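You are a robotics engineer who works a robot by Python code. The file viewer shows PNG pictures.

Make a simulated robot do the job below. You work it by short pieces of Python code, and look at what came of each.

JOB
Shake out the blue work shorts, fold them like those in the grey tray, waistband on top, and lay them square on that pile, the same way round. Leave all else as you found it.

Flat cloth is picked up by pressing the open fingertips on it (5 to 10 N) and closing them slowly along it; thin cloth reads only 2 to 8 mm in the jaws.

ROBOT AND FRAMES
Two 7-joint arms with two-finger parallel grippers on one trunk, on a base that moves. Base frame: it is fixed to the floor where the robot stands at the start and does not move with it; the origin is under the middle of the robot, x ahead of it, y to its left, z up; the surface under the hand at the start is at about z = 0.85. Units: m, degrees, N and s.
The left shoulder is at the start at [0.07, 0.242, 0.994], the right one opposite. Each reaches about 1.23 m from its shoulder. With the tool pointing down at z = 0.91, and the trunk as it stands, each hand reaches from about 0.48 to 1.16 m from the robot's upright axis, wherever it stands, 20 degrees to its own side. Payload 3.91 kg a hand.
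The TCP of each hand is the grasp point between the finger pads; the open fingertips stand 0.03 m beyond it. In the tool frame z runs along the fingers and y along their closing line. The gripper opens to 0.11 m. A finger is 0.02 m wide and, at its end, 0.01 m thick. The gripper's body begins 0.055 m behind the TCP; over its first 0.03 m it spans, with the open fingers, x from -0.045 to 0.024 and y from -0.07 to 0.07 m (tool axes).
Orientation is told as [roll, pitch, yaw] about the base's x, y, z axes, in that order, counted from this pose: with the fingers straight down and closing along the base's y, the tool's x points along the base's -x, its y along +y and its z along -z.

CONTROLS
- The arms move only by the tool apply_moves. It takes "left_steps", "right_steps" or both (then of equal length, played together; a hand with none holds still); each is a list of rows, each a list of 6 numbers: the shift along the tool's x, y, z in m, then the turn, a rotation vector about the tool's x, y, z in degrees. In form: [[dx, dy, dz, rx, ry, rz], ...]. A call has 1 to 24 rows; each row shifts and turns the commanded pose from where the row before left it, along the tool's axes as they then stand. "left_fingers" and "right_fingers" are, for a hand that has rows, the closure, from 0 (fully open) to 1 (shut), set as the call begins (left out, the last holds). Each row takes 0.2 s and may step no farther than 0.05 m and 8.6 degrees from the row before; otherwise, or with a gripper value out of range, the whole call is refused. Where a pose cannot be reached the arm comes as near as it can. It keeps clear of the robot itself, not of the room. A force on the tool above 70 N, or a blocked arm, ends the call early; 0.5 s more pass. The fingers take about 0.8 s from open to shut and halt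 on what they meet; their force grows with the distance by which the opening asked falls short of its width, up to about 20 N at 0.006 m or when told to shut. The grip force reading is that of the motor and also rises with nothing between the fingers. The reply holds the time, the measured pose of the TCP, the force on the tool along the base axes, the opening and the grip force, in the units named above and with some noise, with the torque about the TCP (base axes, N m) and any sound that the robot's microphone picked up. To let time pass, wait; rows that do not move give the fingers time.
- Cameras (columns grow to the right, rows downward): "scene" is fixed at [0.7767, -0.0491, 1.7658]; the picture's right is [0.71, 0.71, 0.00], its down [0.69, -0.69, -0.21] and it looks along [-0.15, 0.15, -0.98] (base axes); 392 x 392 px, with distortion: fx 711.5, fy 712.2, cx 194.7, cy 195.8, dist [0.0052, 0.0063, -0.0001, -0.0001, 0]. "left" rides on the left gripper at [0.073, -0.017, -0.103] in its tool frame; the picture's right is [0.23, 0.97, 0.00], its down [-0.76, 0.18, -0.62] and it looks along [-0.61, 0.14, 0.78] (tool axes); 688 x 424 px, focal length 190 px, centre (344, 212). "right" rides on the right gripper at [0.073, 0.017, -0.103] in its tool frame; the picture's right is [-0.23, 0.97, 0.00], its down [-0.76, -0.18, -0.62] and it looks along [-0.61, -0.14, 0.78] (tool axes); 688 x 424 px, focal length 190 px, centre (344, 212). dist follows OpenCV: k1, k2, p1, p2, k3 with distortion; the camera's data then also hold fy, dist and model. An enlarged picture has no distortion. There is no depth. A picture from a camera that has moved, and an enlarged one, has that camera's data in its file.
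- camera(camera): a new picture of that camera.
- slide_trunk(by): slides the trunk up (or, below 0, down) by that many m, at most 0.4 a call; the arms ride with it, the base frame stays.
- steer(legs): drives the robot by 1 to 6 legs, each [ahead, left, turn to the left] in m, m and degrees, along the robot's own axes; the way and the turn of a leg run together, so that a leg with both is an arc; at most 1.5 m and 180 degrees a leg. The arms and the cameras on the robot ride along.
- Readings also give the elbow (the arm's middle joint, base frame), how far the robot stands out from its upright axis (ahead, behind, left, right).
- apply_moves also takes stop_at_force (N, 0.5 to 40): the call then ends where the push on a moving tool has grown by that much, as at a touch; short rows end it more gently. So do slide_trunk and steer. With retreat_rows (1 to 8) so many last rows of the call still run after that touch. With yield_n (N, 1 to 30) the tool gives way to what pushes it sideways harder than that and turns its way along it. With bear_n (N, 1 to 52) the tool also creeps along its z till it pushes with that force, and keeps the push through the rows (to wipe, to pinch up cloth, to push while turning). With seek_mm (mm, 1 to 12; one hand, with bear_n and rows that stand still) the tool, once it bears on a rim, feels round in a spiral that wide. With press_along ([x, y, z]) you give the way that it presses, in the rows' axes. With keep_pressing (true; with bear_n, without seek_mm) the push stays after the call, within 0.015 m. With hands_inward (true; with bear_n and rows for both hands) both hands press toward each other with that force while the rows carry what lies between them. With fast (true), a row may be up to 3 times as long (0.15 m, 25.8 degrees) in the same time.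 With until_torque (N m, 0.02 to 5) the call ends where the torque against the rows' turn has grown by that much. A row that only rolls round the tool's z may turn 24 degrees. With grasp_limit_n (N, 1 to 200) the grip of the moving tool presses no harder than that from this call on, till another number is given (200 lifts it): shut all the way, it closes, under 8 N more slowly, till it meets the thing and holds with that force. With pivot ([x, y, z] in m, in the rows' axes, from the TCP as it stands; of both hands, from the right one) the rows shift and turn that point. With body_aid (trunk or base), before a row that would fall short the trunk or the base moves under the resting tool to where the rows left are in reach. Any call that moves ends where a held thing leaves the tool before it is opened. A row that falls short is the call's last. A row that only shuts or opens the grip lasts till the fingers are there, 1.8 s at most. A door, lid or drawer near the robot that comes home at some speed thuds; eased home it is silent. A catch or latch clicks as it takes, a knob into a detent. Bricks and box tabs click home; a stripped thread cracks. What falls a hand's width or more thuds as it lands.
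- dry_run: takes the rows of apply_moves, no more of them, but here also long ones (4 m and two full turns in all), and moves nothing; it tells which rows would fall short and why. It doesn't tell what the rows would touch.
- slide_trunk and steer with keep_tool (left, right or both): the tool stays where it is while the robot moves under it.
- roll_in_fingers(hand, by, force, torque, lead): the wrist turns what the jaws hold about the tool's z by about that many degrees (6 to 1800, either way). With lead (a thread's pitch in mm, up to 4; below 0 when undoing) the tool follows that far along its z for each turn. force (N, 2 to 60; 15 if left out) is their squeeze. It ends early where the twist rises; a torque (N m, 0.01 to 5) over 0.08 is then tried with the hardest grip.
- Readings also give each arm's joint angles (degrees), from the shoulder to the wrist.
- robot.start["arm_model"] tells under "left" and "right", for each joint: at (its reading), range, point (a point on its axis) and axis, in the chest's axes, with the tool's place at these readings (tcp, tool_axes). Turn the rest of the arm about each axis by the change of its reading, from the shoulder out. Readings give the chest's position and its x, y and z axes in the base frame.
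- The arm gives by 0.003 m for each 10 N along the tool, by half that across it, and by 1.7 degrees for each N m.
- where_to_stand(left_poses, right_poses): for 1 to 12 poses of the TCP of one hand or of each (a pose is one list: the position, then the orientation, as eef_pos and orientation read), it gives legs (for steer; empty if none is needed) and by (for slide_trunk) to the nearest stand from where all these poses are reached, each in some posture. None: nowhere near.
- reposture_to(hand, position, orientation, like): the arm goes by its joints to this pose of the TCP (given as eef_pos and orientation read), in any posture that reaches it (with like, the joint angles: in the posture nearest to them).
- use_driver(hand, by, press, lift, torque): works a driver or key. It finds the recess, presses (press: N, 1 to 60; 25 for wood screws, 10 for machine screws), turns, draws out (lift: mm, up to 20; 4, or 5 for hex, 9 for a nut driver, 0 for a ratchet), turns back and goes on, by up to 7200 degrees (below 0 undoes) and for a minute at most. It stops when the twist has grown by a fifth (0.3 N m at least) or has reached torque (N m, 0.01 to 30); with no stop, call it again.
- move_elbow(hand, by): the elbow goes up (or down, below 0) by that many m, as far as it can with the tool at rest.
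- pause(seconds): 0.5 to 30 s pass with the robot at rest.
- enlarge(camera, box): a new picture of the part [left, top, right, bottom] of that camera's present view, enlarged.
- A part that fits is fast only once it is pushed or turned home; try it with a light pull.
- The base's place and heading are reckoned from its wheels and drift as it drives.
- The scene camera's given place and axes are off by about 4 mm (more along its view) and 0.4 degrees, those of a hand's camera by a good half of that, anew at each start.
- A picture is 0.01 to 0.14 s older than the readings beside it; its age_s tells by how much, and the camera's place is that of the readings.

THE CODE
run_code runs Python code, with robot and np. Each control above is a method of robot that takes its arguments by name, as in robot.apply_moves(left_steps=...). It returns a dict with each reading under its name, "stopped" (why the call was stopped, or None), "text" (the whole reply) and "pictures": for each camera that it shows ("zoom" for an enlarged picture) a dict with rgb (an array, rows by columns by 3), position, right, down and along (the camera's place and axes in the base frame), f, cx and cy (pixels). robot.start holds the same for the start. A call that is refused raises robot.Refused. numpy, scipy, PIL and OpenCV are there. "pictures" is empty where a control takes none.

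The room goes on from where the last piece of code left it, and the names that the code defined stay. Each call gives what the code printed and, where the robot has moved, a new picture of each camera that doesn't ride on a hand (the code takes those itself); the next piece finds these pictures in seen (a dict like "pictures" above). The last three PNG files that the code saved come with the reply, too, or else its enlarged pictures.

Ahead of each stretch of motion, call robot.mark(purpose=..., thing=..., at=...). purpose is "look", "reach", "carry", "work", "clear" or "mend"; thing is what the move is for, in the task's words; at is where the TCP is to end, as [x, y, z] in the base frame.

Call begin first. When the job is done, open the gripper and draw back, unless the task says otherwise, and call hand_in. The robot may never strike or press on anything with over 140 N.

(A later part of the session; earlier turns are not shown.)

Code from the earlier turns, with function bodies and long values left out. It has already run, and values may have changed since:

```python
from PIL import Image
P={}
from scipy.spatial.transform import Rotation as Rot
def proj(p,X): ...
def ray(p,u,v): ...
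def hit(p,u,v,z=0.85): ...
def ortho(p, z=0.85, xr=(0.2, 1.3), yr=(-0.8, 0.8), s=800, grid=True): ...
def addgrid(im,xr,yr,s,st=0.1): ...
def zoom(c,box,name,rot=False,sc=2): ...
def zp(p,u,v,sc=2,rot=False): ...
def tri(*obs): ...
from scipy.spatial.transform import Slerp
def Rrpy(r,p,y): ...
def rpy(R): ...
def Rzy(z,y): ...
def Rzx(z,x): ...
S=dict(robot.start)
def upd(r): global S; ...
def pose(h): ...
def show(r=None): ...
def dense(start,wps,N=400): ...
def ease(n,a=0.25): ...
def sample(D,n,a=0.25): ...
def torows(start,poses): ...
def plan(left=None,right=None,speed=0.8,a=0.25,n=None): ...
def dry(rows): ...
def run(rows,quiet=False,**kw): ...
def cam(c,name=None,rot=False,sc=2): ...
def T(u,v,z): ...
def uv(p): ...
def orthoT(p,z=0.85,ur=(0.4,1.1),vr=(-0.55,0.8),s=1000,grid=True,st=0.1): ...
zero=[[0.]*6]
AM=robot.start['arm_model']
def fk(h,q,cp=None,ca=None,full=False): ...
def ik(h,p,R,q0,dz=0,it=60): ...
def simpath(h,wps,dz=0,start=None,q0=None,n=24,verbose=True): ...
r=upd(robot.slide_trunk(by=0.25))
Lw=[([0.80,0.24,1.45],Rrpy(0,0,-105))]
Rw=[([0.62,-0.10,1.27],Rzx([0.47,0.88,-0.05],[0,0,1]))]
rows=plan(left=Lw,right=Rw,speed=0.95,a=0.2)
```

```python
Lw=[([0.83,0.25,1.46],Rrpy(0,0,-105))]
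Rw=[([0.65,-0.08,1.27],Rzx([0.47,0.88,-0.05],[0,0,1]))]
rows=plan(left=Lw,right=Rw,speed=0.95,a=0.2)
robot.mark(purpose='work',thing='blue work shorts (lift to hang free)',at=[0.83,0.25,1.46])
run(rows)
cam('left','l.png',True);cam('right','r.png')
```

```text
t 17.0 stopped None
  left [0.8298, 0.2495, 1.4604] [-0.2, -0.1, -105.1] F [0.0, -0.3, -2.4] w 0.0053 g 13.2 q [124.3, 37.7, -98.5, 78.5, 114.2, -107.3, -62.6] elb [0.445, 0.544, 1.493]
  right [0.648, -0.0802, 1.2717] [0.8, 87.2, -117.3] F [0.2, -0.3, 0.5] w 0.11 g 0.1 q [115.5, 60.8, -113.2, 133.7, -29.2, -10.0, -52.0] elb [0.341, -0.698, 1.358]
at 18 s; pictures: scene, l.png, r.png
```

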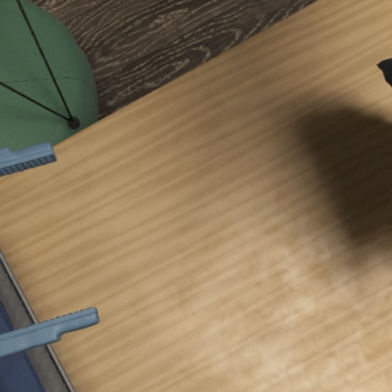

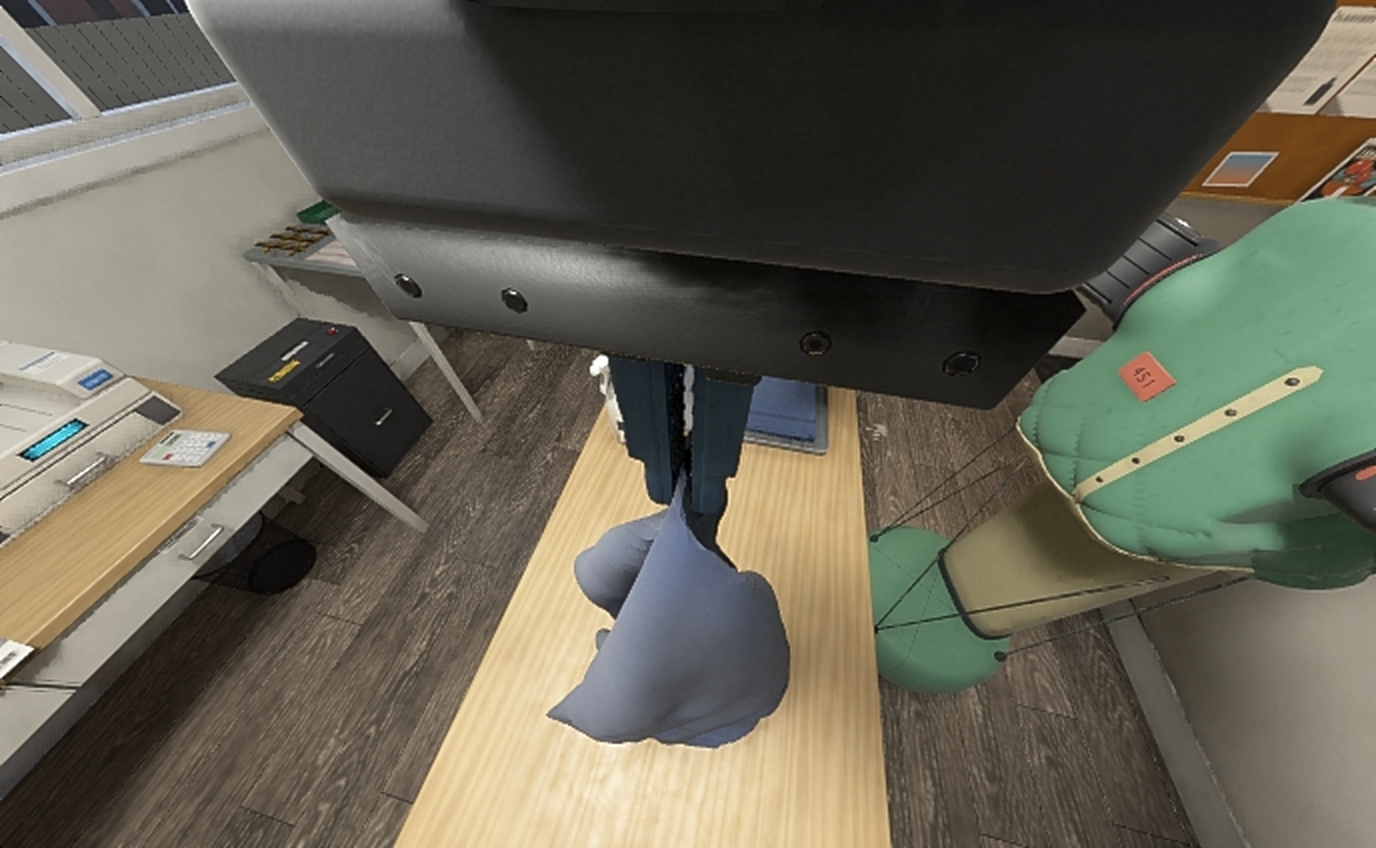

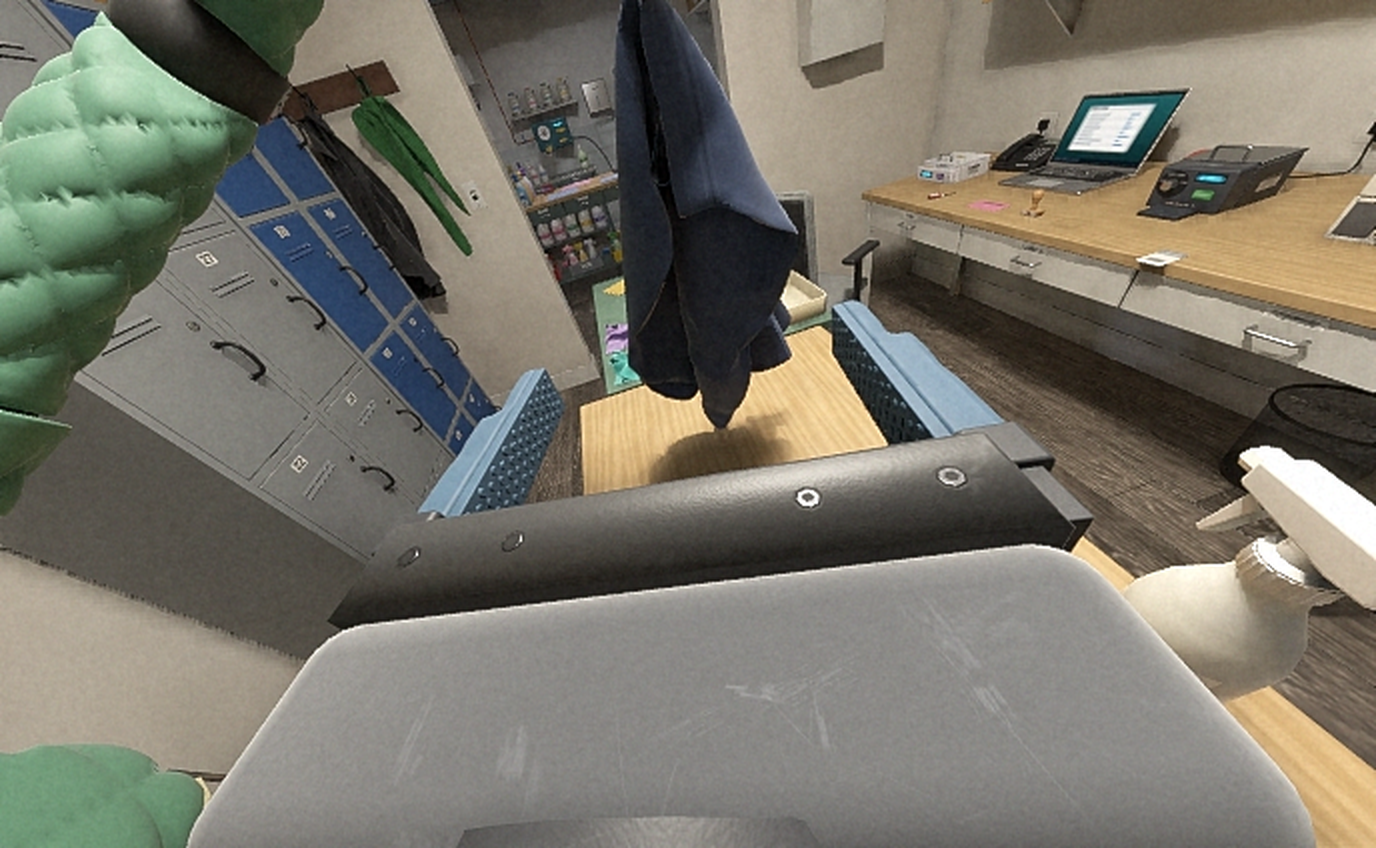

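```python
def zoomg(c,box,name,rot=False,sc=2,g=0.6,crop=None):
    r=robot.enlarge(camera=c,box=box); p=r['pictures']['zoom']
    a=(255*(p['rgb']/255.)**g).astype('u1')
    im=Image.fromarray(a)
    if rot: im=im.rotate(180)
    im=im.resize((int(im.width*sc),int(im.height*sc)),Image.LANCZOS)
    im.save(name); return p
h1=zoomg('right',[290,0,420,130],'a.png')
h2=zoomg('right',[290,80,420,220],'b.png')
h3=zoomg('left',[280,40,430,200],'c.png',rot=True)
show(upd(robot.camera(camera='left')) if False else S)
```

```text
t 17.0 stopped None
  left [0.8298, 0.2495, 1.4604] [-0.2, -0.1, -105.1] F [0.0, -0.3, -2.4] w 0.0053 g 13.2 q [124.3, 37.7, -98.5, 78.5, 114.2, -107.3, -62.6] elb [0.445, 0.544, 1.493]
  right [0.648, -0.0802, 1.2717] [0.8, 87.2, -117.3] F [0.2, -0.3, 0.5] w 0.11 g 0.1 q [115.5, 60.8, -113.2, 133.7, -29.2, -10.0, -52.0] elb [0.341, -0.698, 1.358]
at 22 s; pictures: a.png, b.png, c.png
```

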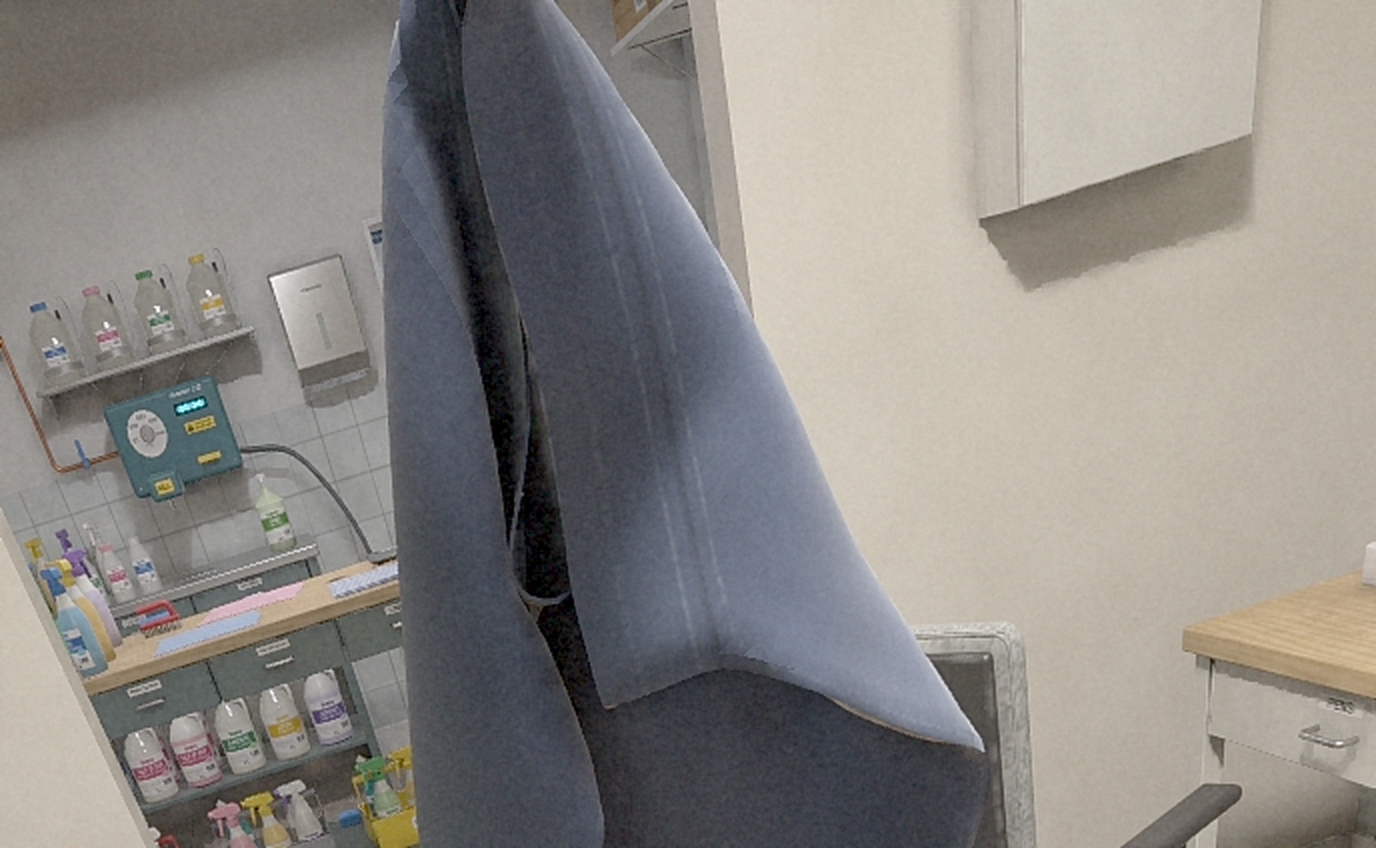

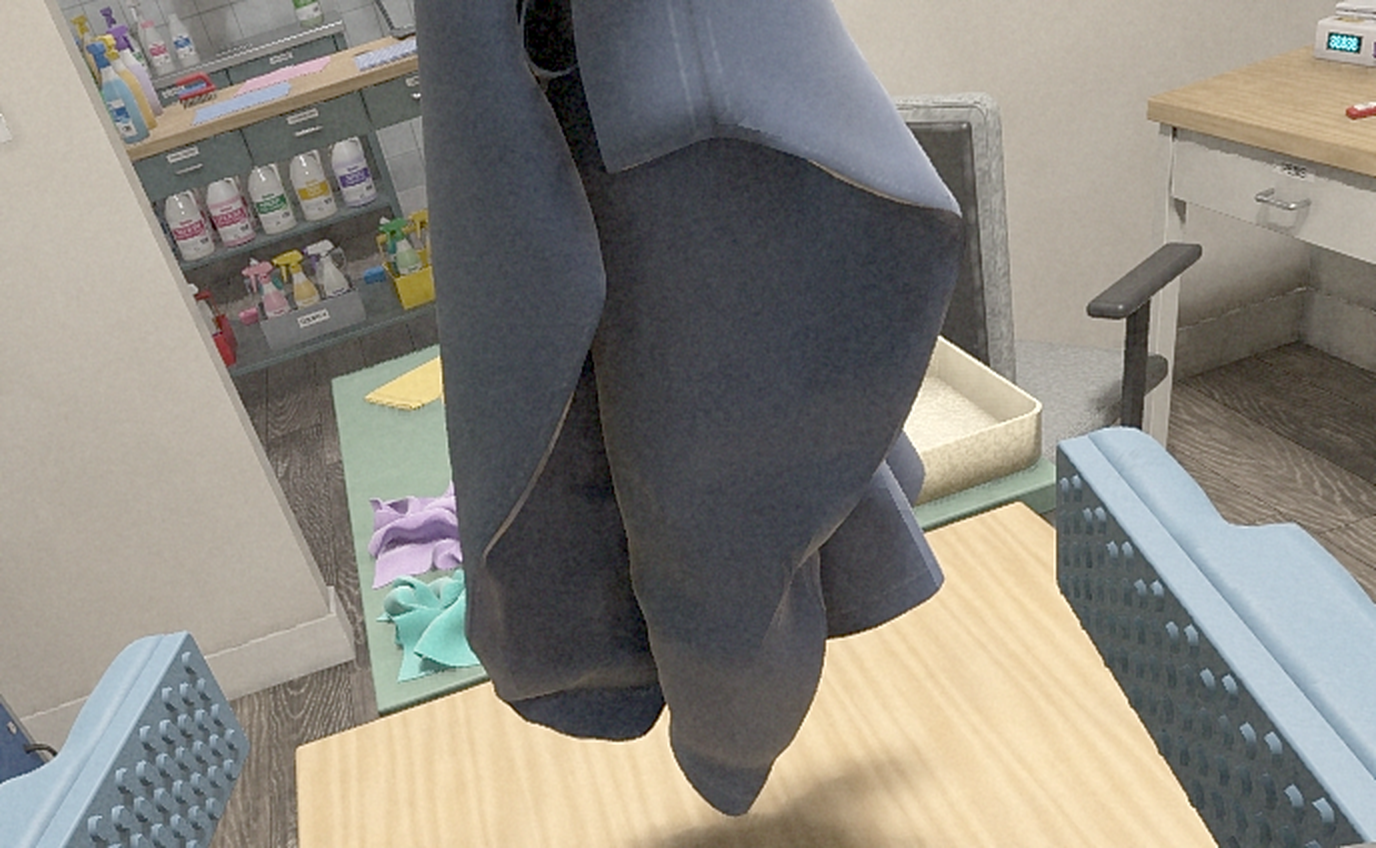

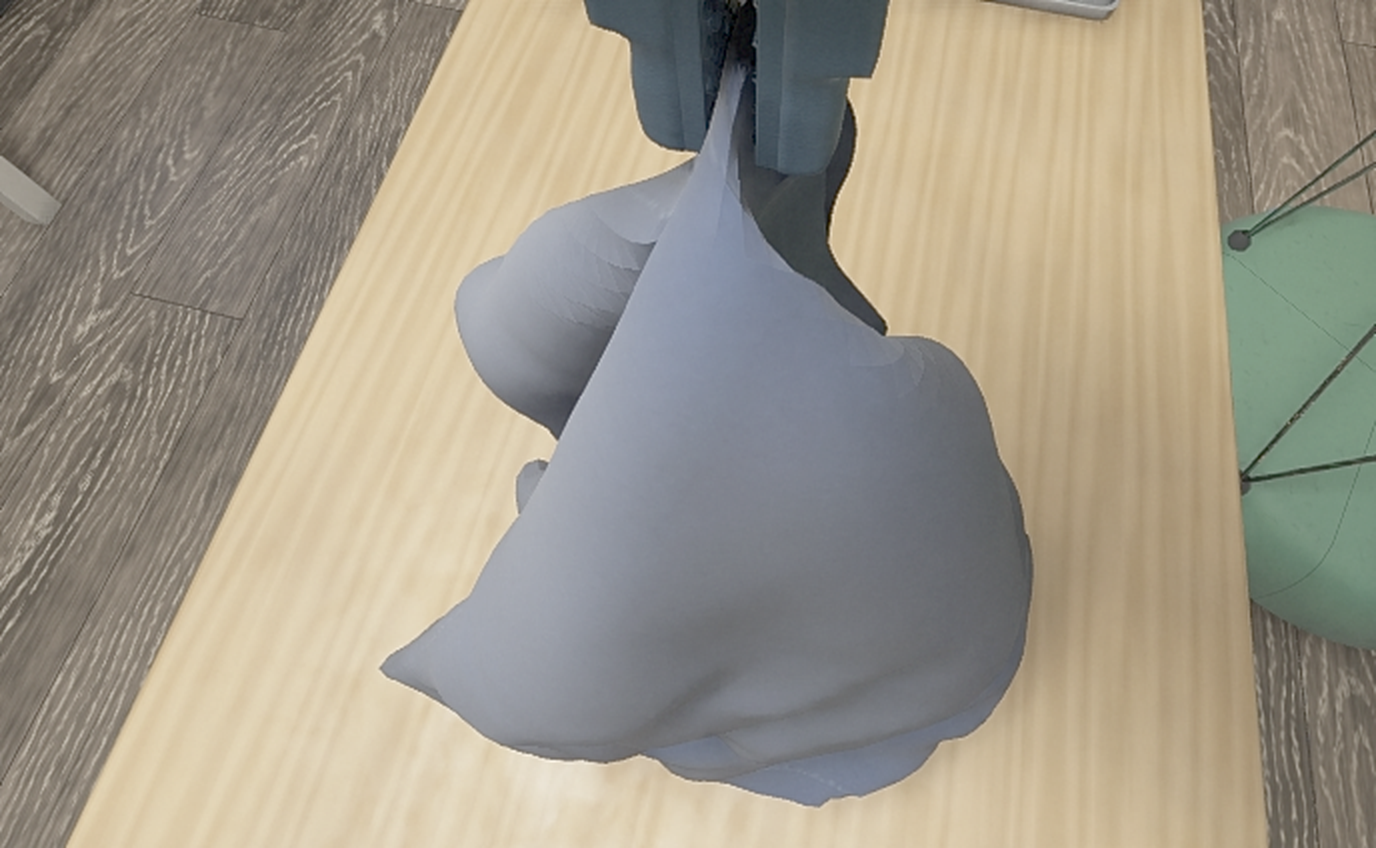

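```python
print('tip',tri(zp(h1,985,748),zp(h3,458,300,2,True)))
pL,RL=pose('left')
def along(o,ds):
    p,u,v=o;d=ray(p,u,v)
    return [p['position']+d*s for s in ds]
def back(p,X,sc=2,rot=False):
    q,_=proj(p,X);H,W=p['rgb'].shape[:2]
    if rot:q=np.array([W-1,H-1])-q
    return ((q+.5)*sc-.5).round(0)
for nm,o in [('cornerA',zp(h1,607,708)),('seam end',zp(h1,720,668)),('loop',zp(h1,545,603)),('wb top',zp(h1,463,10)),('Bbulge',zp(h2,605,290))]:
    print(nm)
    for s,X in zip(np.arange(0.40,0.56,0.02),along(o,np.arange(0.40,0.56,0.02))):
        print('  %.2f'%s,X.round(3),'dist %.3f'%np.linalg.norm(X-(pL+RL[:,2]*0.02)),back(h3,X,2,True))
```

```text
tip (array([0.9315, 0.1963, 1.2002]), array([0.0019, 0.0019]))
cornerA
  0.40 [0.783 0.177 1.263] dist 0.197 [879. 154.]
  0.42 [0.792 0.194 1.259] dist 0.194 [858. 212.]
  0.44 [0.8   0.212 1.255] dist 0.192 [836. 273.]
  0.46 [0.808 0.23  1.25 ] dist 0.192 [812. 337.]
  0.48 [0.817 0.247 1.246] dist 0.195 [787. 404.]
  0.50 [0.825 0.265 1.242] dist 0.199 [761. 475.]
  0.52 [0.834 0.283 1.237] dist 0.206 [734. 551.]
  0.54 [0.842 0.3   1.233] dist 0.214 [705. 630.]
  0.56 [0.85  0.318 1.229] dist 0.224 [674. 714.]
seam end
  0.40 [0.813 0.162 1.266] dist 0.196 [786. 112.]
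  0.42 [0.823 0.179 1.261] dist 0.193 [759. 165.]
  0.44 [0.832 0.196 1.257] dist 0.191 [730. 222.]
  0.46 [0.842 0.212 1.253] dist 0.191 [699. 281.]
  0.48 [0.852 0.229 1.249] dist 0.194 [667. 342.]
  0.50 [0.862 0.246 1.245] dist 0.198 [634. 407.]
  0.52 [0.872 0.263 1.24 ] dist 0.205 [599. 476.]
  0.54 [0.882 0.28  1.236] dist 0.213 [562. 548.]
  0.56 [0.891 0.297 1.232] dist 0.222 [523. 624.]
loop
  0.40 [0.776 0.186 1.291] dist 0.171 [917. 138.]
  0.42 [0.784 0.204 1.288] dist 0.165 [897. 200.]
  0.44 [0.792 0.222 1.285] dist 0.162 [876. 267.]
  0.46 [0.8   0.24  1.282] dist 0.161 [853. 338.]
  0.48 [0.808 0.258 1.279] dist 0.163 [828. 414.]
  0.50 [0.816 0.276 1.276] dist 0.167 [802. 495.]
  0.52 [0.824 0.294 1.274] dist 0.173 [774. 583.]
  0.54 [0.832 0.312 1.271] dist 0.181 [743. 678.]
  0.56 [0.84  0.33  1.268] dist 0.191 [710. 780.]
wb top
  0.40 [0.787 0.182 1.401] dist 0.089 [ 934. -115.]
  0.42 [0.796 0.2   1.403] dist 0.071 [907. -56.]
  0.44 [0.804 0.218 1.406] dist 0.054 [877.  12.]
  0.46 [0.813 0.236 1.408] dist 0.039 [841.  90.]
  0.48 [0.821 0.253 1.411] dist 0.031 [800. 180.]
  0.50 [0.83  0.271 1.413] dist 0.035 [752. 287.]
  0.52 [0.838 0.289 1.416] dist 0.047 [694. 415.]
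  0.54 [0.847 0.307 1.418] dist 0.064 [624. 570.]
  0.56 [0.855 0.325 1.421] dist 0.082 [536. 763.]
Bbulge
  0.40 [0.771 0.174 1.233] dist 0.228 [905. 184.]
  0.42 [0.779 0.191 1.227] dist 0.227 [887. 240.]
  0.44 [0.786 0.209 1.221] dist 0.227 [868. 297.]
  0.46 [0.794 0.226 1.216] dist 0.229 [849. 358.]
  0.48 [0.802 0.244 1.21 ] dist 0.232 [829. 420.]
  0.50 [0.809 0.261 1.204] dist 0.238 [808. 485.]
  0.52 [0.817 0.279 1.198] dist 0.244 [787. 553.]
  0.54 [0.825 0.296 1.192] dist 0.252 [764. 623.]
  0.56 [0.833 0.314 1.186] dist 0.262 [741. 697.]
at 22 s; pictures: none, as the robot has not moved
```

```python
pL0=pose('left')
def dirh(a,e=0): a=np.radians(a);e=np.radians(e);return np.array([np.cos(a)*np.cos(e),np.sin(a)*np.cos(e),np.sin(e)])
Lw=[([0.83,0.25,1.46],Rrpy(0,0,-70))]
Rw=[([0.715,0.09,1.275],Rzx(dirh(35,-3),[0,0,1]))]
simpath('right',Rw)
rows=plan(left=Lw,right=Rw,speed=0.7)
robot.mark(purpose='reach',thing='end of the waistband',at=[0.715,0.09,1.275])
run(rows,right_fingers=0.45)
import time
time.sleep(1.5)
cam('right','r.png');h4=zoomg('right',[270,0,450,190],'a.png');h5=zoomg('left',[280,40,430,200],'c.png',rot=True)
```

```text
right err 0.0000 worst 0.0000 [ 109.   33. -105.  126.    5.  -55.  -76.] elb [ 0.52 -0.51  1.39] wr [ 0.56 -0.02  1.28]
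t 25.0 stopped None
  left [0.829, 0.2497, 1.4603] [0.4, -0.1, -70.2] F [0.2, -0.1, -2.3] w 0.0053 g 13.5 q [127.1, 37.4, -102.8, 79.1, 116.1, -104.9, -28.3] elb [0.435, 0.543, 1.51]
  right [0.7156, 0.0903, 1.2744] [0.3, 86.6, -144.8] F [0.3, -0.2, 0.2] w 0.0607 g 0.1 q [125.5, 27.3, -121.5, 127.4, 1.5, -55.0, -57.6] elb [0.484, -0.463, 1.516]
at 28 s; pictures: scene, r.png, a.png, c.png
```

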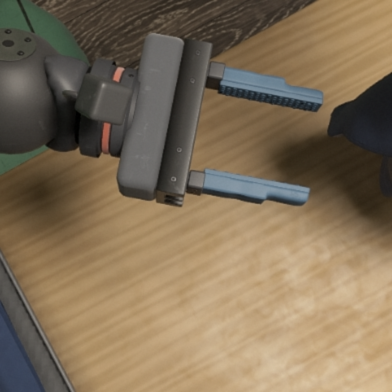

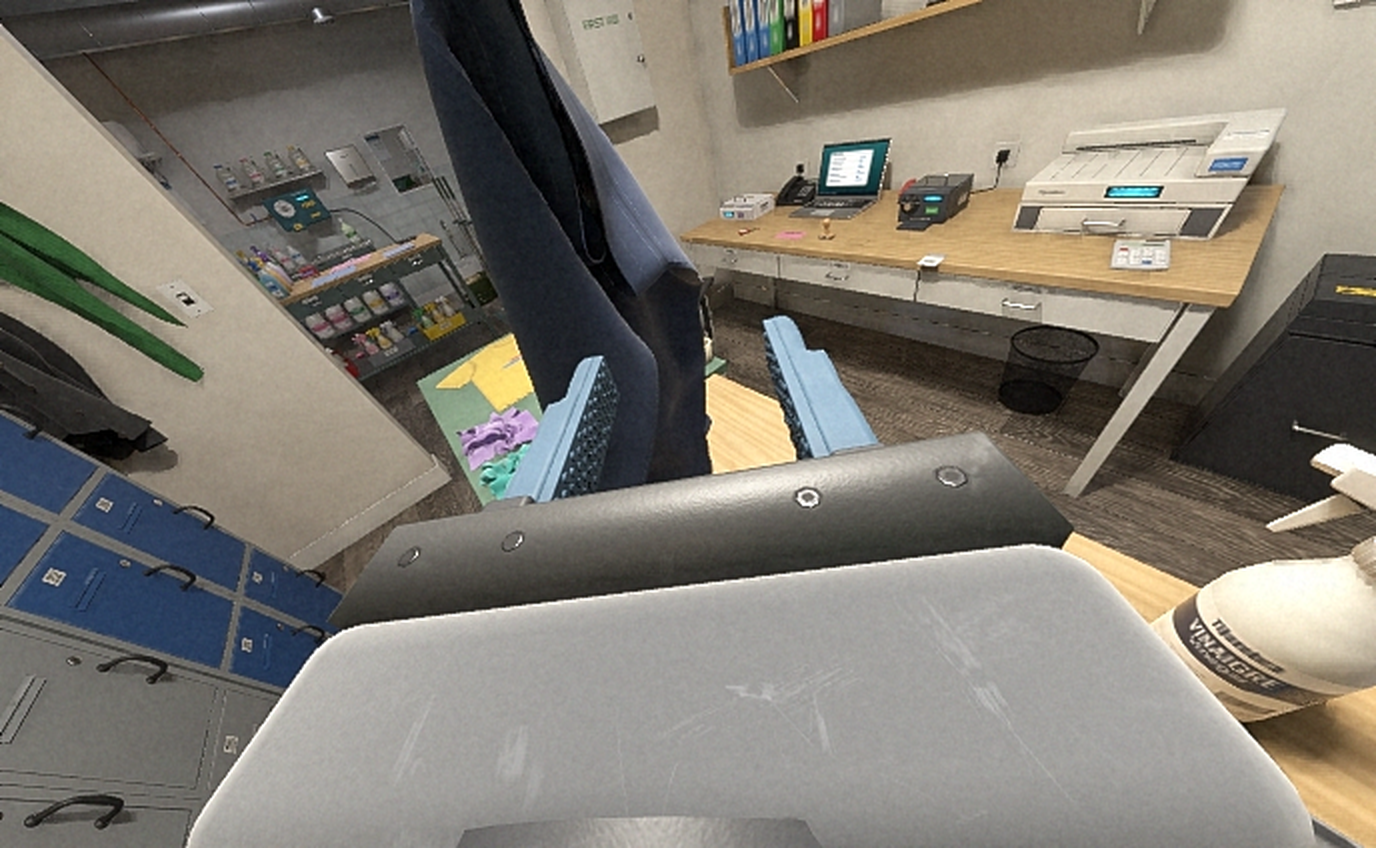

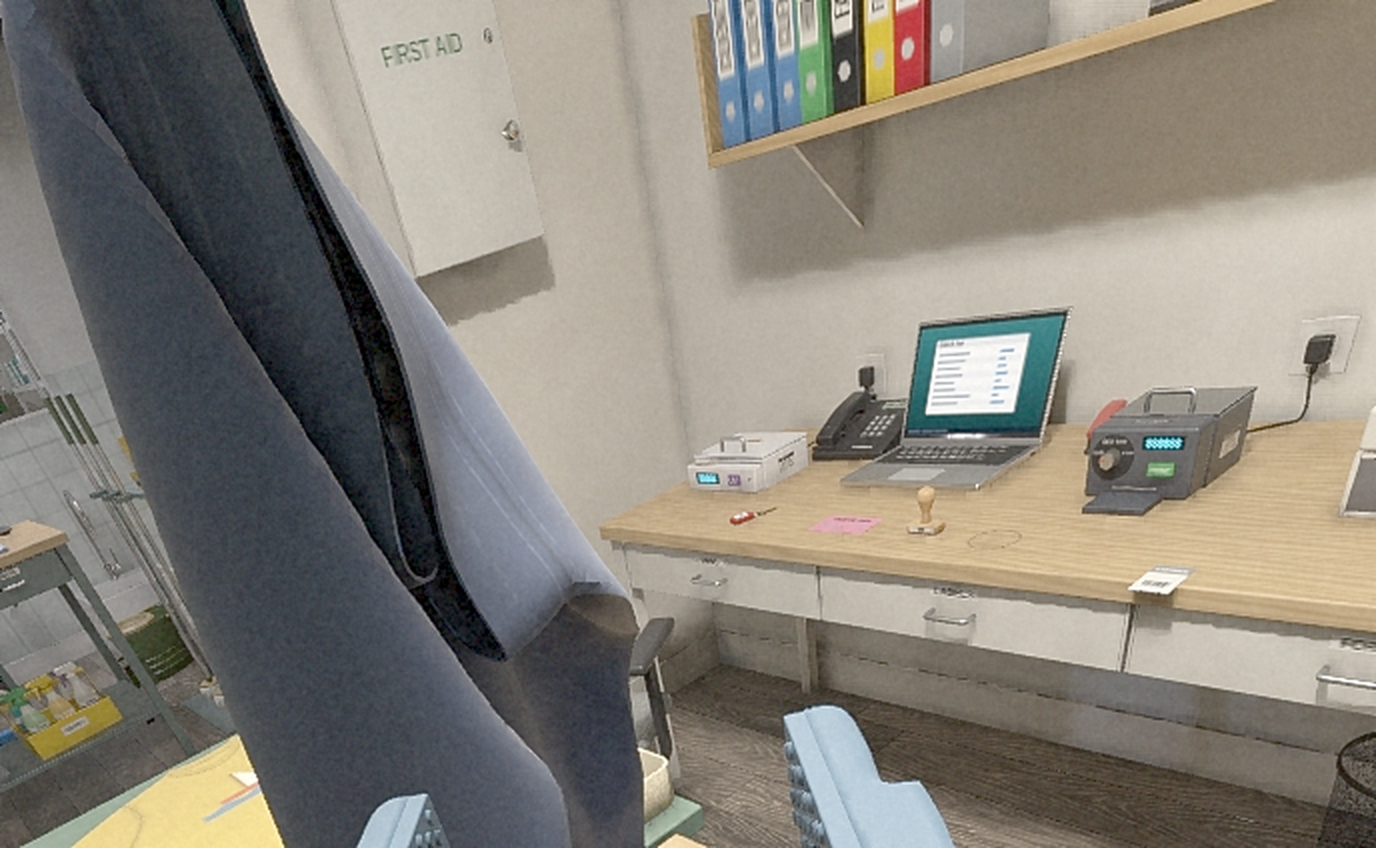

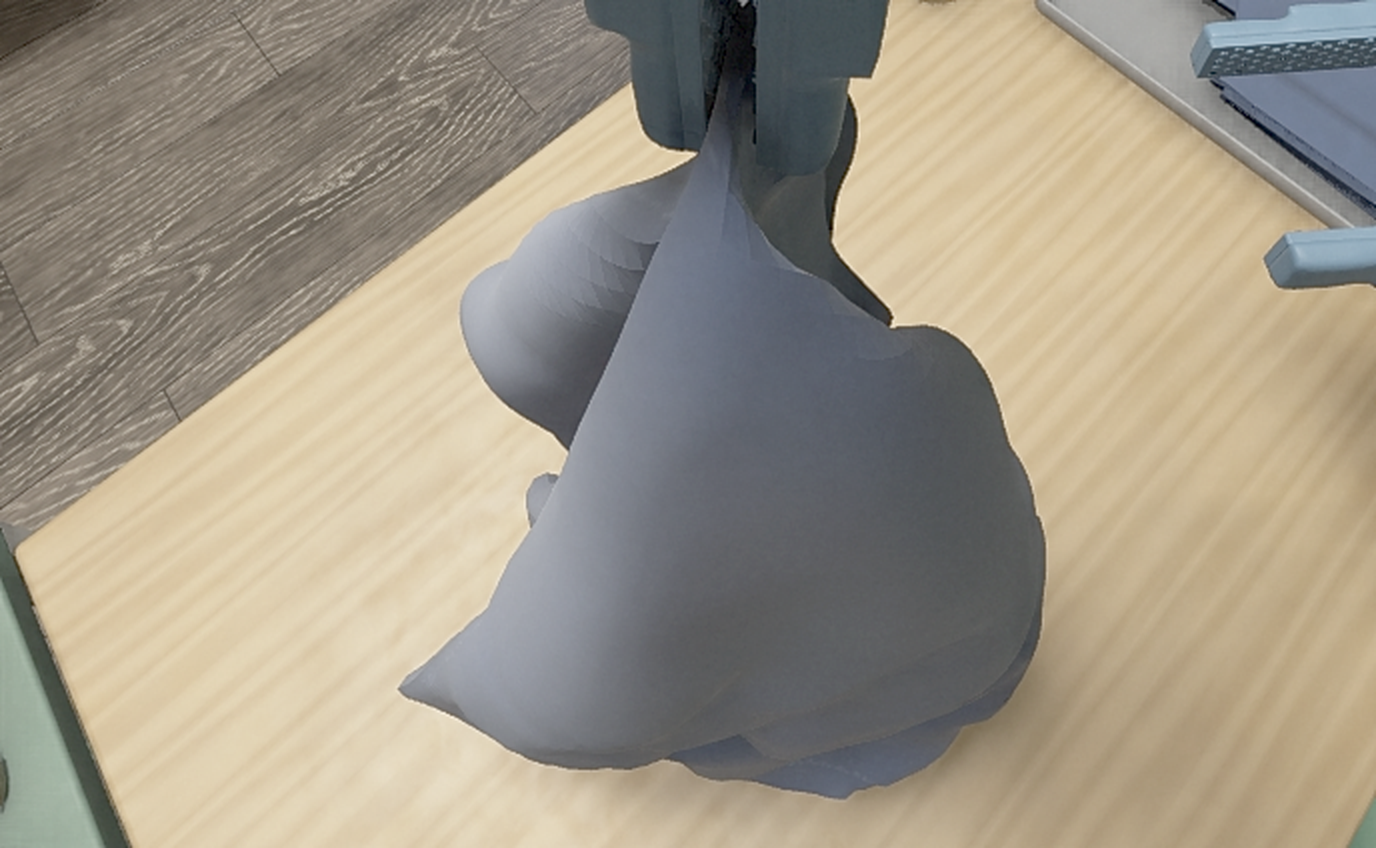

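```python
def moved(p,A,B):
    (pa,Ra),(pb,Rb)=A,B; M=Rb@Ra.T; q=dict(p)
    q['position']=pb+M@(p['position']-pa)
    for k in('right','down','along'): q[k]=M@p[k]
    return q
def yawonly(P_): return P_[0],Rrpy(0,0,rpy(P_[1])[2])
h1m=moved(h1,yawonly(pL0),yawonly(pose('left')))
h6=zoomg('right',[270,90,370,170],'a.png',g=0.45)
for nm,a,b in[('corner',(607,708),(503,658)),('seam end',(720,668),(572,590)),('loop',(545,603),(425,582)),('tip',(985,748),(636,630)),('Bbulge',None,(562,790))]:
    o=zp(h1m,*a) if a else zp(moved(h2,yawonly(pL0),yawonly(pose('left'))),605,290)
    print(nm,tri(o,zp(h4,*b)))
```

```text
corner (array([0.8243, 0.2145, 1.2525]), array([0.0009, 0.0009]))
seam end (array([0.8619, 0.2126, 1.2573]), array([0.0014, 0.0014]))
loop (array([0.8108, 0.221 , 1.2828]), array([0., 0.]))
tip (array([0.9438, 0.2541, 1.2047]), array([0.0007, 0.0007]))
Bbulge (array([0.8144, 0.1967, 1.217 ]), array([0.0028, 0.0028]))
at 28 s; pictures: a.png
```

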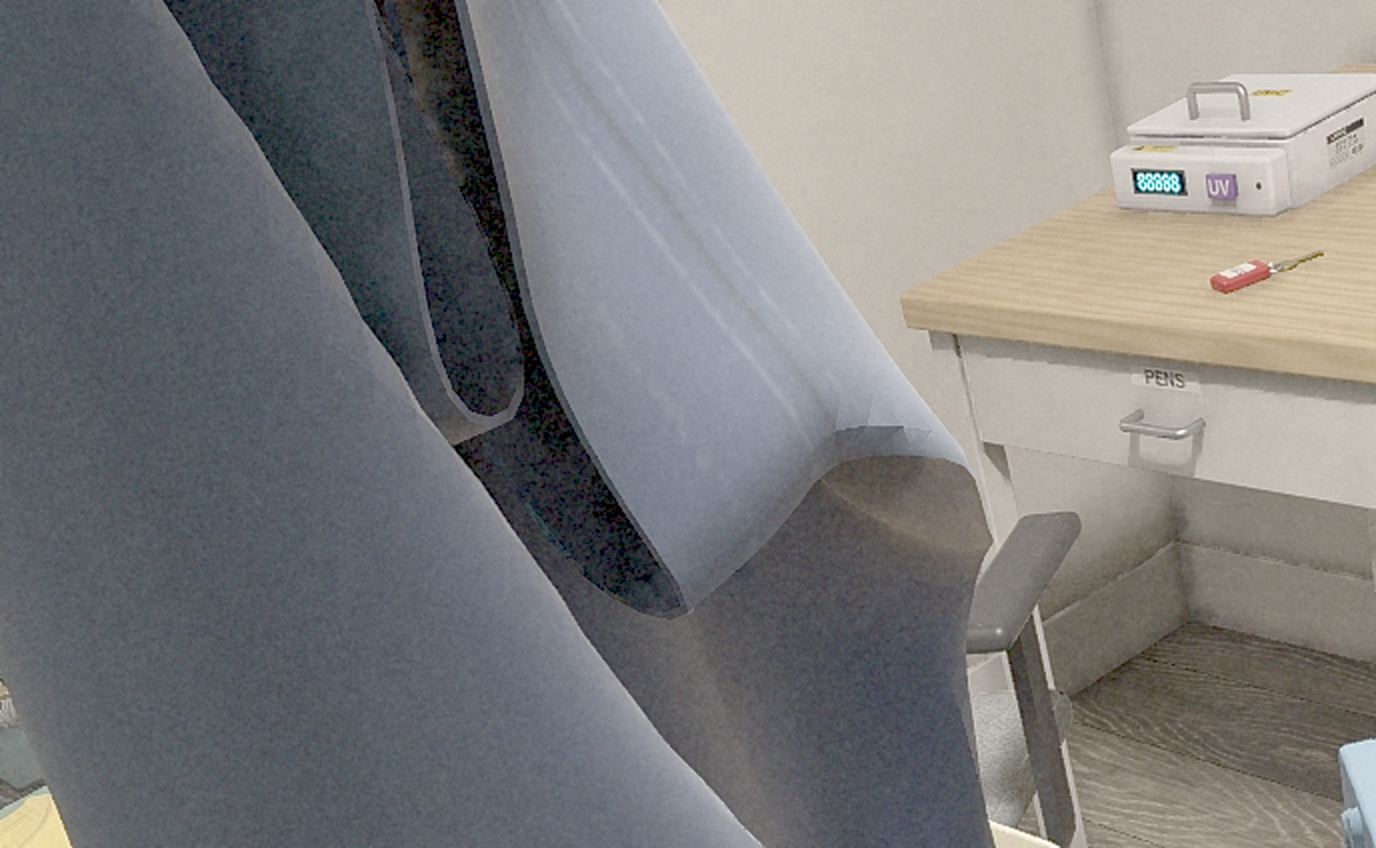

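```python
def curvetri(pa,ca,pb,cb,sa=2,sb=2,ra=False,rb=False):
    cb=np.array(cb,float);t=np.linspace(0,len(cb)-1,200);cbb=np.stack([np.interp(t,np.arange(len(cb)),cb[:,i]) for i in(0,1)],1)
    out=[]
    for a in ca:
        best=min((tri(zp(pa,*a,sa,ra),zp(pb,*b,sb,rb)) for b in cbb),key=lambda x:x[1][0]);out.append(best[0]);print('  ',a,best)
    return np.array(out)
print('bulge');curvetri(h1m,[(470,320),(500,490),(515,570),(540,625),(580,720),(603,820)],h4,[(130,165),(240,330),(350,500),(420,600),(480,690),(550,770),(567,810)])
print('outer edge A');curvetri(h1m,[(500,250),(530,400),(565,550),(585,640),(607,708)],h4,[(290,115),(330,220),(385,320),(425,460),(445,560),(503,658)])
print('B edge');curvetri(h1m,[(527,370),(520,490),(513,560),(530,598),(567,596)],h4,[(330,250),(370,380),(392,490),(400,550),(418,580),(436,572)])
print(tri(zp(h1m,607,708),zp(h6,688,610)))
```

```text
bulge
   (470, 320) (array([0.8031, 0.2467, 1.3522]), array([0.0002, 0.0002]))
   (500, 490) (array([0.8032, 0.231 , 1.3124]), array([0.0002, 0.0002]))
   (515, 570) (array([0.8036, 0.2229, 1.2929]), array([0., 0.]))
   (540, 625) (array([0.8076, 0.2216, 1.2775]), array([0.0002, 0.0002]))
   (580, 720) (array([0.8139, 0.2185, 1.2492]), array([0.0001, 0.0001]))
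   (603, 820) (array([0.8167, 0.2035, 1.2216]), array([0., 0.]))
outer edge A
   (500, 250) (array([0.8207, 0.2197, 1.3637]), array([0.0001, 0.0001]))
   (530, 400) (array([0.8211, 0.2138, 1.332 ]), array([0.0001, 0.0001]))
   (565, 550) (array([0.8208, 0.2189, 1.295 ]), array([0.0001, 0.0001]))
   (585, 640) (array([0.8213, 0.2169, 1.2712]), array([0., 0.]))
   (607, 708) (array([0.8243, 0.2145, 1.2525]), array([0.0009, 0.0009]))
B edge
   (527, 370) (array([0.8202, 0.2242, 1.3382]), array([0.0001, 0.0001]))
   (520, 490) (array([0.8114, 0.2199, 1.3122]), array([0., 0.]))
   (513, 560) (array([0.8047, 0.2181, 1.2962]), array([0., 0.]))
   (530, 598) (array([0.8069, 0.2191, 1.2854]), array([0., 0.]))
   (567, 596) (array([0.8163, 0.2306, 1.2818]), array([0., 0.]))
(array([0.8246, 0.2119, 1.2527]), array([0.0005, 0.0005]))
at 28 s; pictures: none, as the robot has not moved
```

```python
zt=dirh(90,42);Rg=Rzx(zt,[-1,0,0])
A0=np.array([0.839,0.2125,1.2535])
pre=A0-0.075*zt
Rw=[([0.77,0.10,1.235],Slerp([0,1],Rot.from_matrix([pose('right')[1],Rg]))(0.55).as_matrix()),(pre,Rg)]
simpath('right',Rw)
rows=plan(right=Rw,speed=0.9,a=0.2);dry(rows)
```

```text
right err 0.0000 worst 0.0000 [  90.   20. -108.   84. -109.  -65.  -62.] elb [ 0.59 -0.39  1.23] wr [0.84 0.02 1.08]
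n 16 every row is in reach
at 28 s; pictures: scene
```

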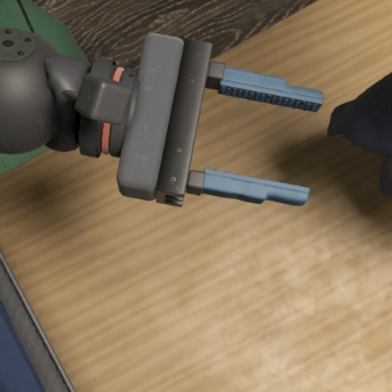

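```python
robot.mark(purpose='reach',thing='end of the waistband',at=pre.round(3).tolist())
run(rows,right_fingers=0.58)
cam('right','r.png');h7=zoomg('right',[260,40,440,200],'a.png',g=0.5)
```

```text
t 31.7 stopped None
  left [0.8292, 0.2504, 1.4601] [0.4, -0.1, -70.2] F [0.2, -0.1, -2.4] w 0.0053 g 13.0 q [127.2, 37.5, -102.7, 79.3, 116.1, -104.9, -28.1] elb [0.434, 0.543, 1.51]
  right [0.8385, 0.1581, 1.2044] [132.2, -0.1, 0.0] F [0.8, -0.3, 0.6] w 0.0466 g 0.0 q [100.8, 15.8, -123.8, 85.6, -96.3, -76.1, -66.2] elb [0.593, -0.36, 1.323]
at 33 s; pictures: scene, r.png, a.png
```

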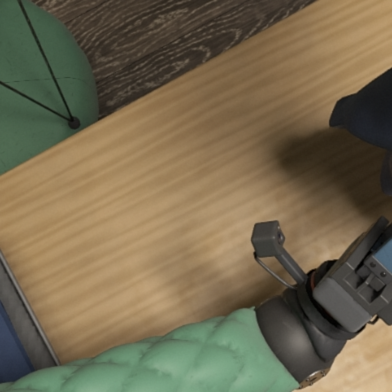

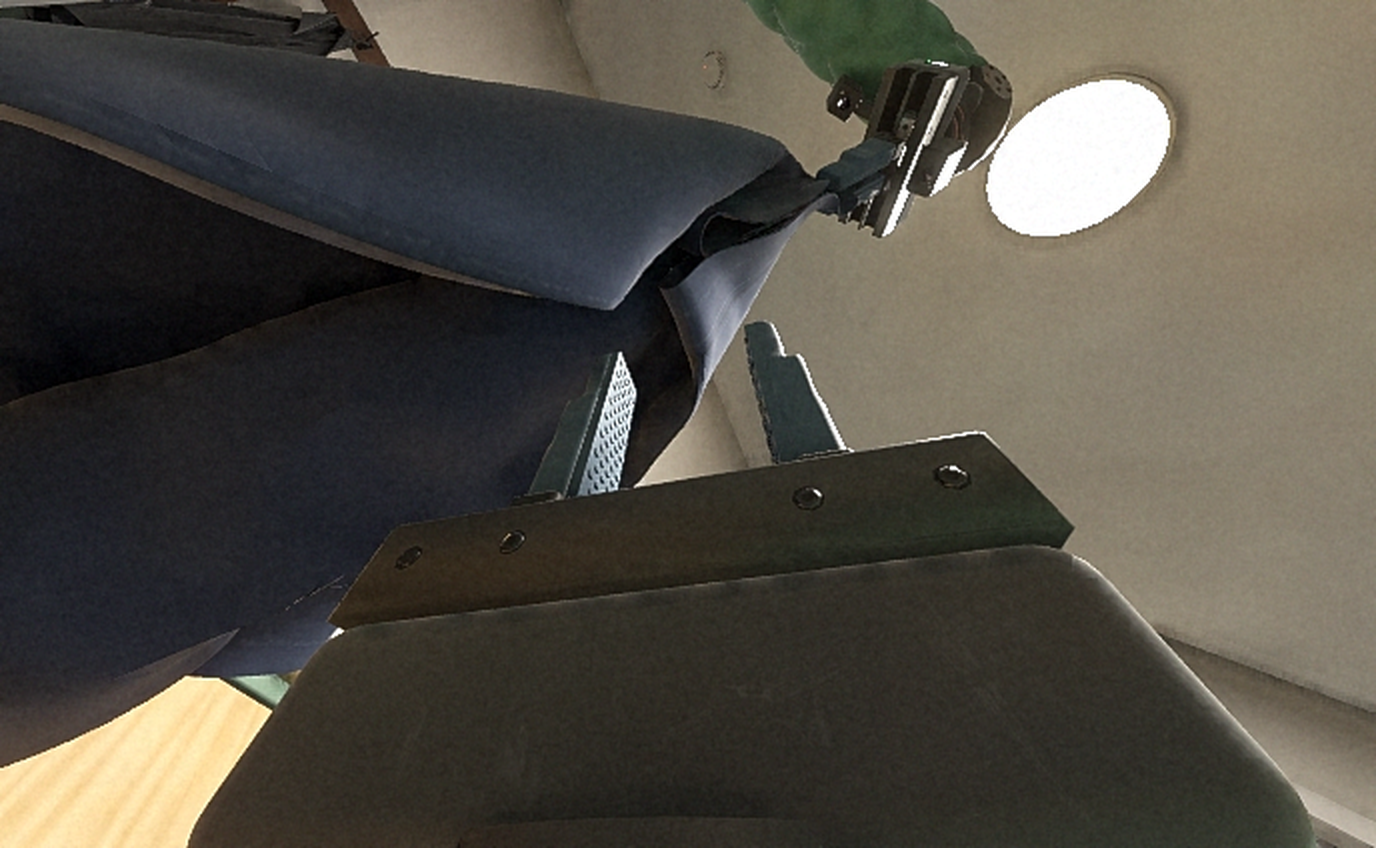

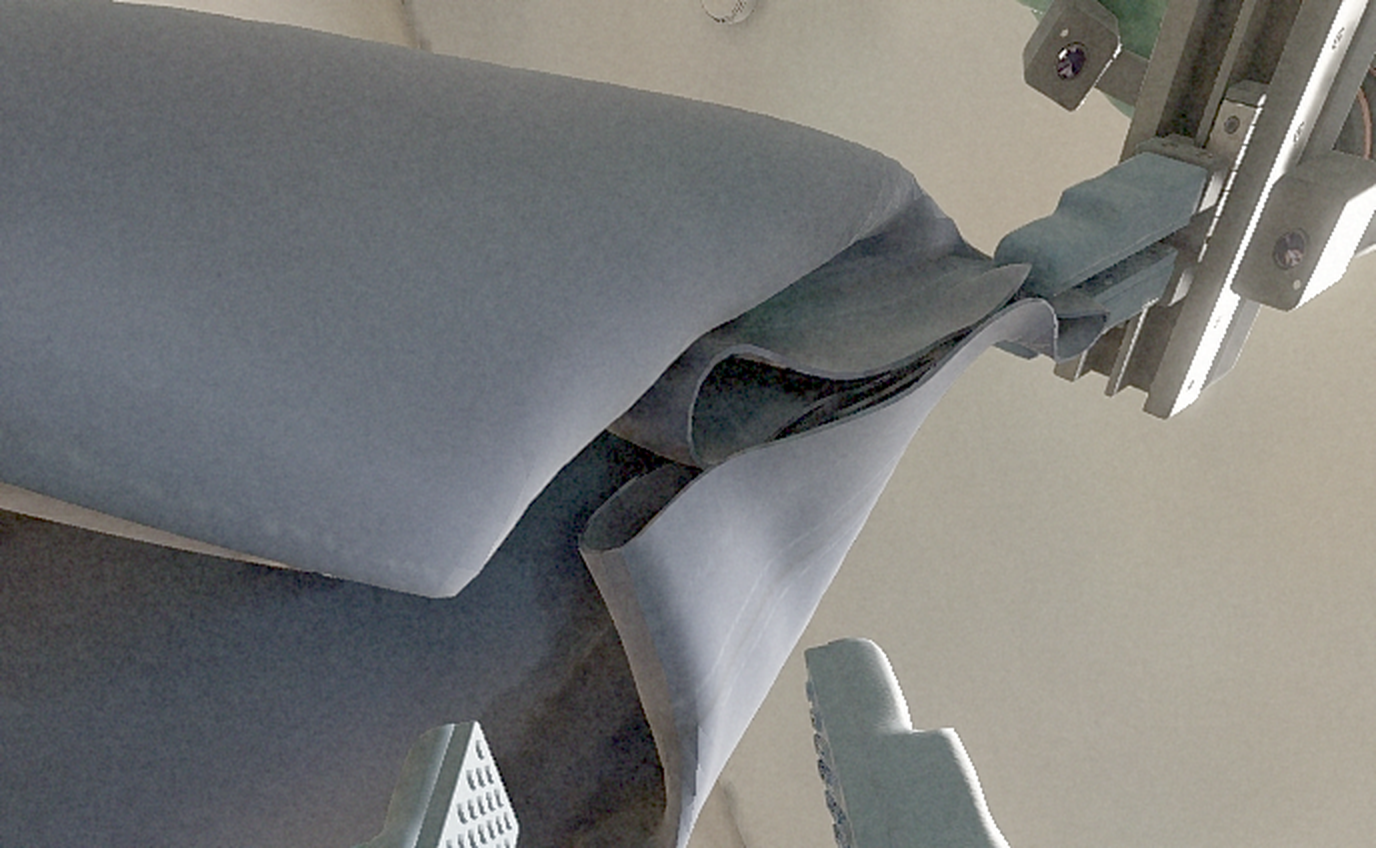

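```python
print(tri(zp(h7,590,552),zp(h6,688,610),zp(h1m,607,708)))
print('seam end',tri(zp(h7,685,730),zp(h6,825,470),zp(h1m,720,668)))
print('Bkink',tri(zp(h7,450,596),zp(h4,562,790)))
print('cornerB',tri(zp(h7,697,455),zp(h6,500,420)))
print('inner');curvetri(h7,[(610,500),(640,475),(665,465)],h6,[(688,610),(640,605),(580,565),(520,505),(460,445)])
for s in(-1,1):
    for dx in(-.01,.01):
        print(s,dx,back(h7,A0+0.026*zt+s*0.023*Rg[:,1]+dx*Rg[:,0]))
```

```text
(array([0.8243, 0.2168, 1.2505]), array([0.0035, 0.0038, 0.0008]))
seam end (array([0.861 , 0.2144, 1.256 ]), array([0.0005, 0.0005, 0.0006]))
Bkink (array([0.8131, 0.1989, 1.2121]), array([0.0026, 0.0026]))
cornerB (array([0.8167, 0.2243, 1.2816]), array([0.0006, 0.0006]))
inner
   (610, 500) (array([0.8242, 0.2434, 1.2738]), array([0.0003, 0.0003]))
   (640, 475) (array([0.8169, 0.2276, 1.2703]), array([0., 0.]))
   (665, 465) (array([0.8119, 0.2111, 1.2632]), array([0., 0.]))
-1 -0.01 [560. 653.]
-1 0.01 [532. 561.]
1 -0.01 [774. 605.]
1 0.01 [758. 508.]
at 33 s; pictures: none, as the robot has not moved
```

```python
g=np.array([0.838,0.215,1.253])-0.002*zt
robot.mark(purpose='reach',thing='end of the waistband',at=g.round(3).tolist())
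run(plan(right=[(g,Rg)],speed=0.4),quiet=True)
h8=zoomg('right',[260,60,440,230],'a.png',g=0.5)
r=upd(robot.apply_moves(right_steps=zero,right_fingers=1.0));show(r)
h9=zoomg('right',[260,60,440,230],'b.png',g=0.5)
```

```text
t 36.9 stopped None
  left [0.8294, 0.2505, 1.4598] [0.4, -0.1, -70.2] F [0.3, -0.3, -2.8] w 0.0053 g 13.7 q [127.2, 37.5, -102.7, 79.3, 116.1, -104.9, -28.1] elb [0.434, 0.543, 1.51]
  right [0.8387, 0.2136, 1.2521] [132.1, 0.0, 0.0] F [1.0, -0.3, 1.0] w 0.0034 g 20.2 q [102.7, 12.0, -120.9, 83.7, -93.0, -72.2, -66.2] elb [0.597, -0.324, 1.343]
at 37 s; pictures: scene, a.png, b.png
```

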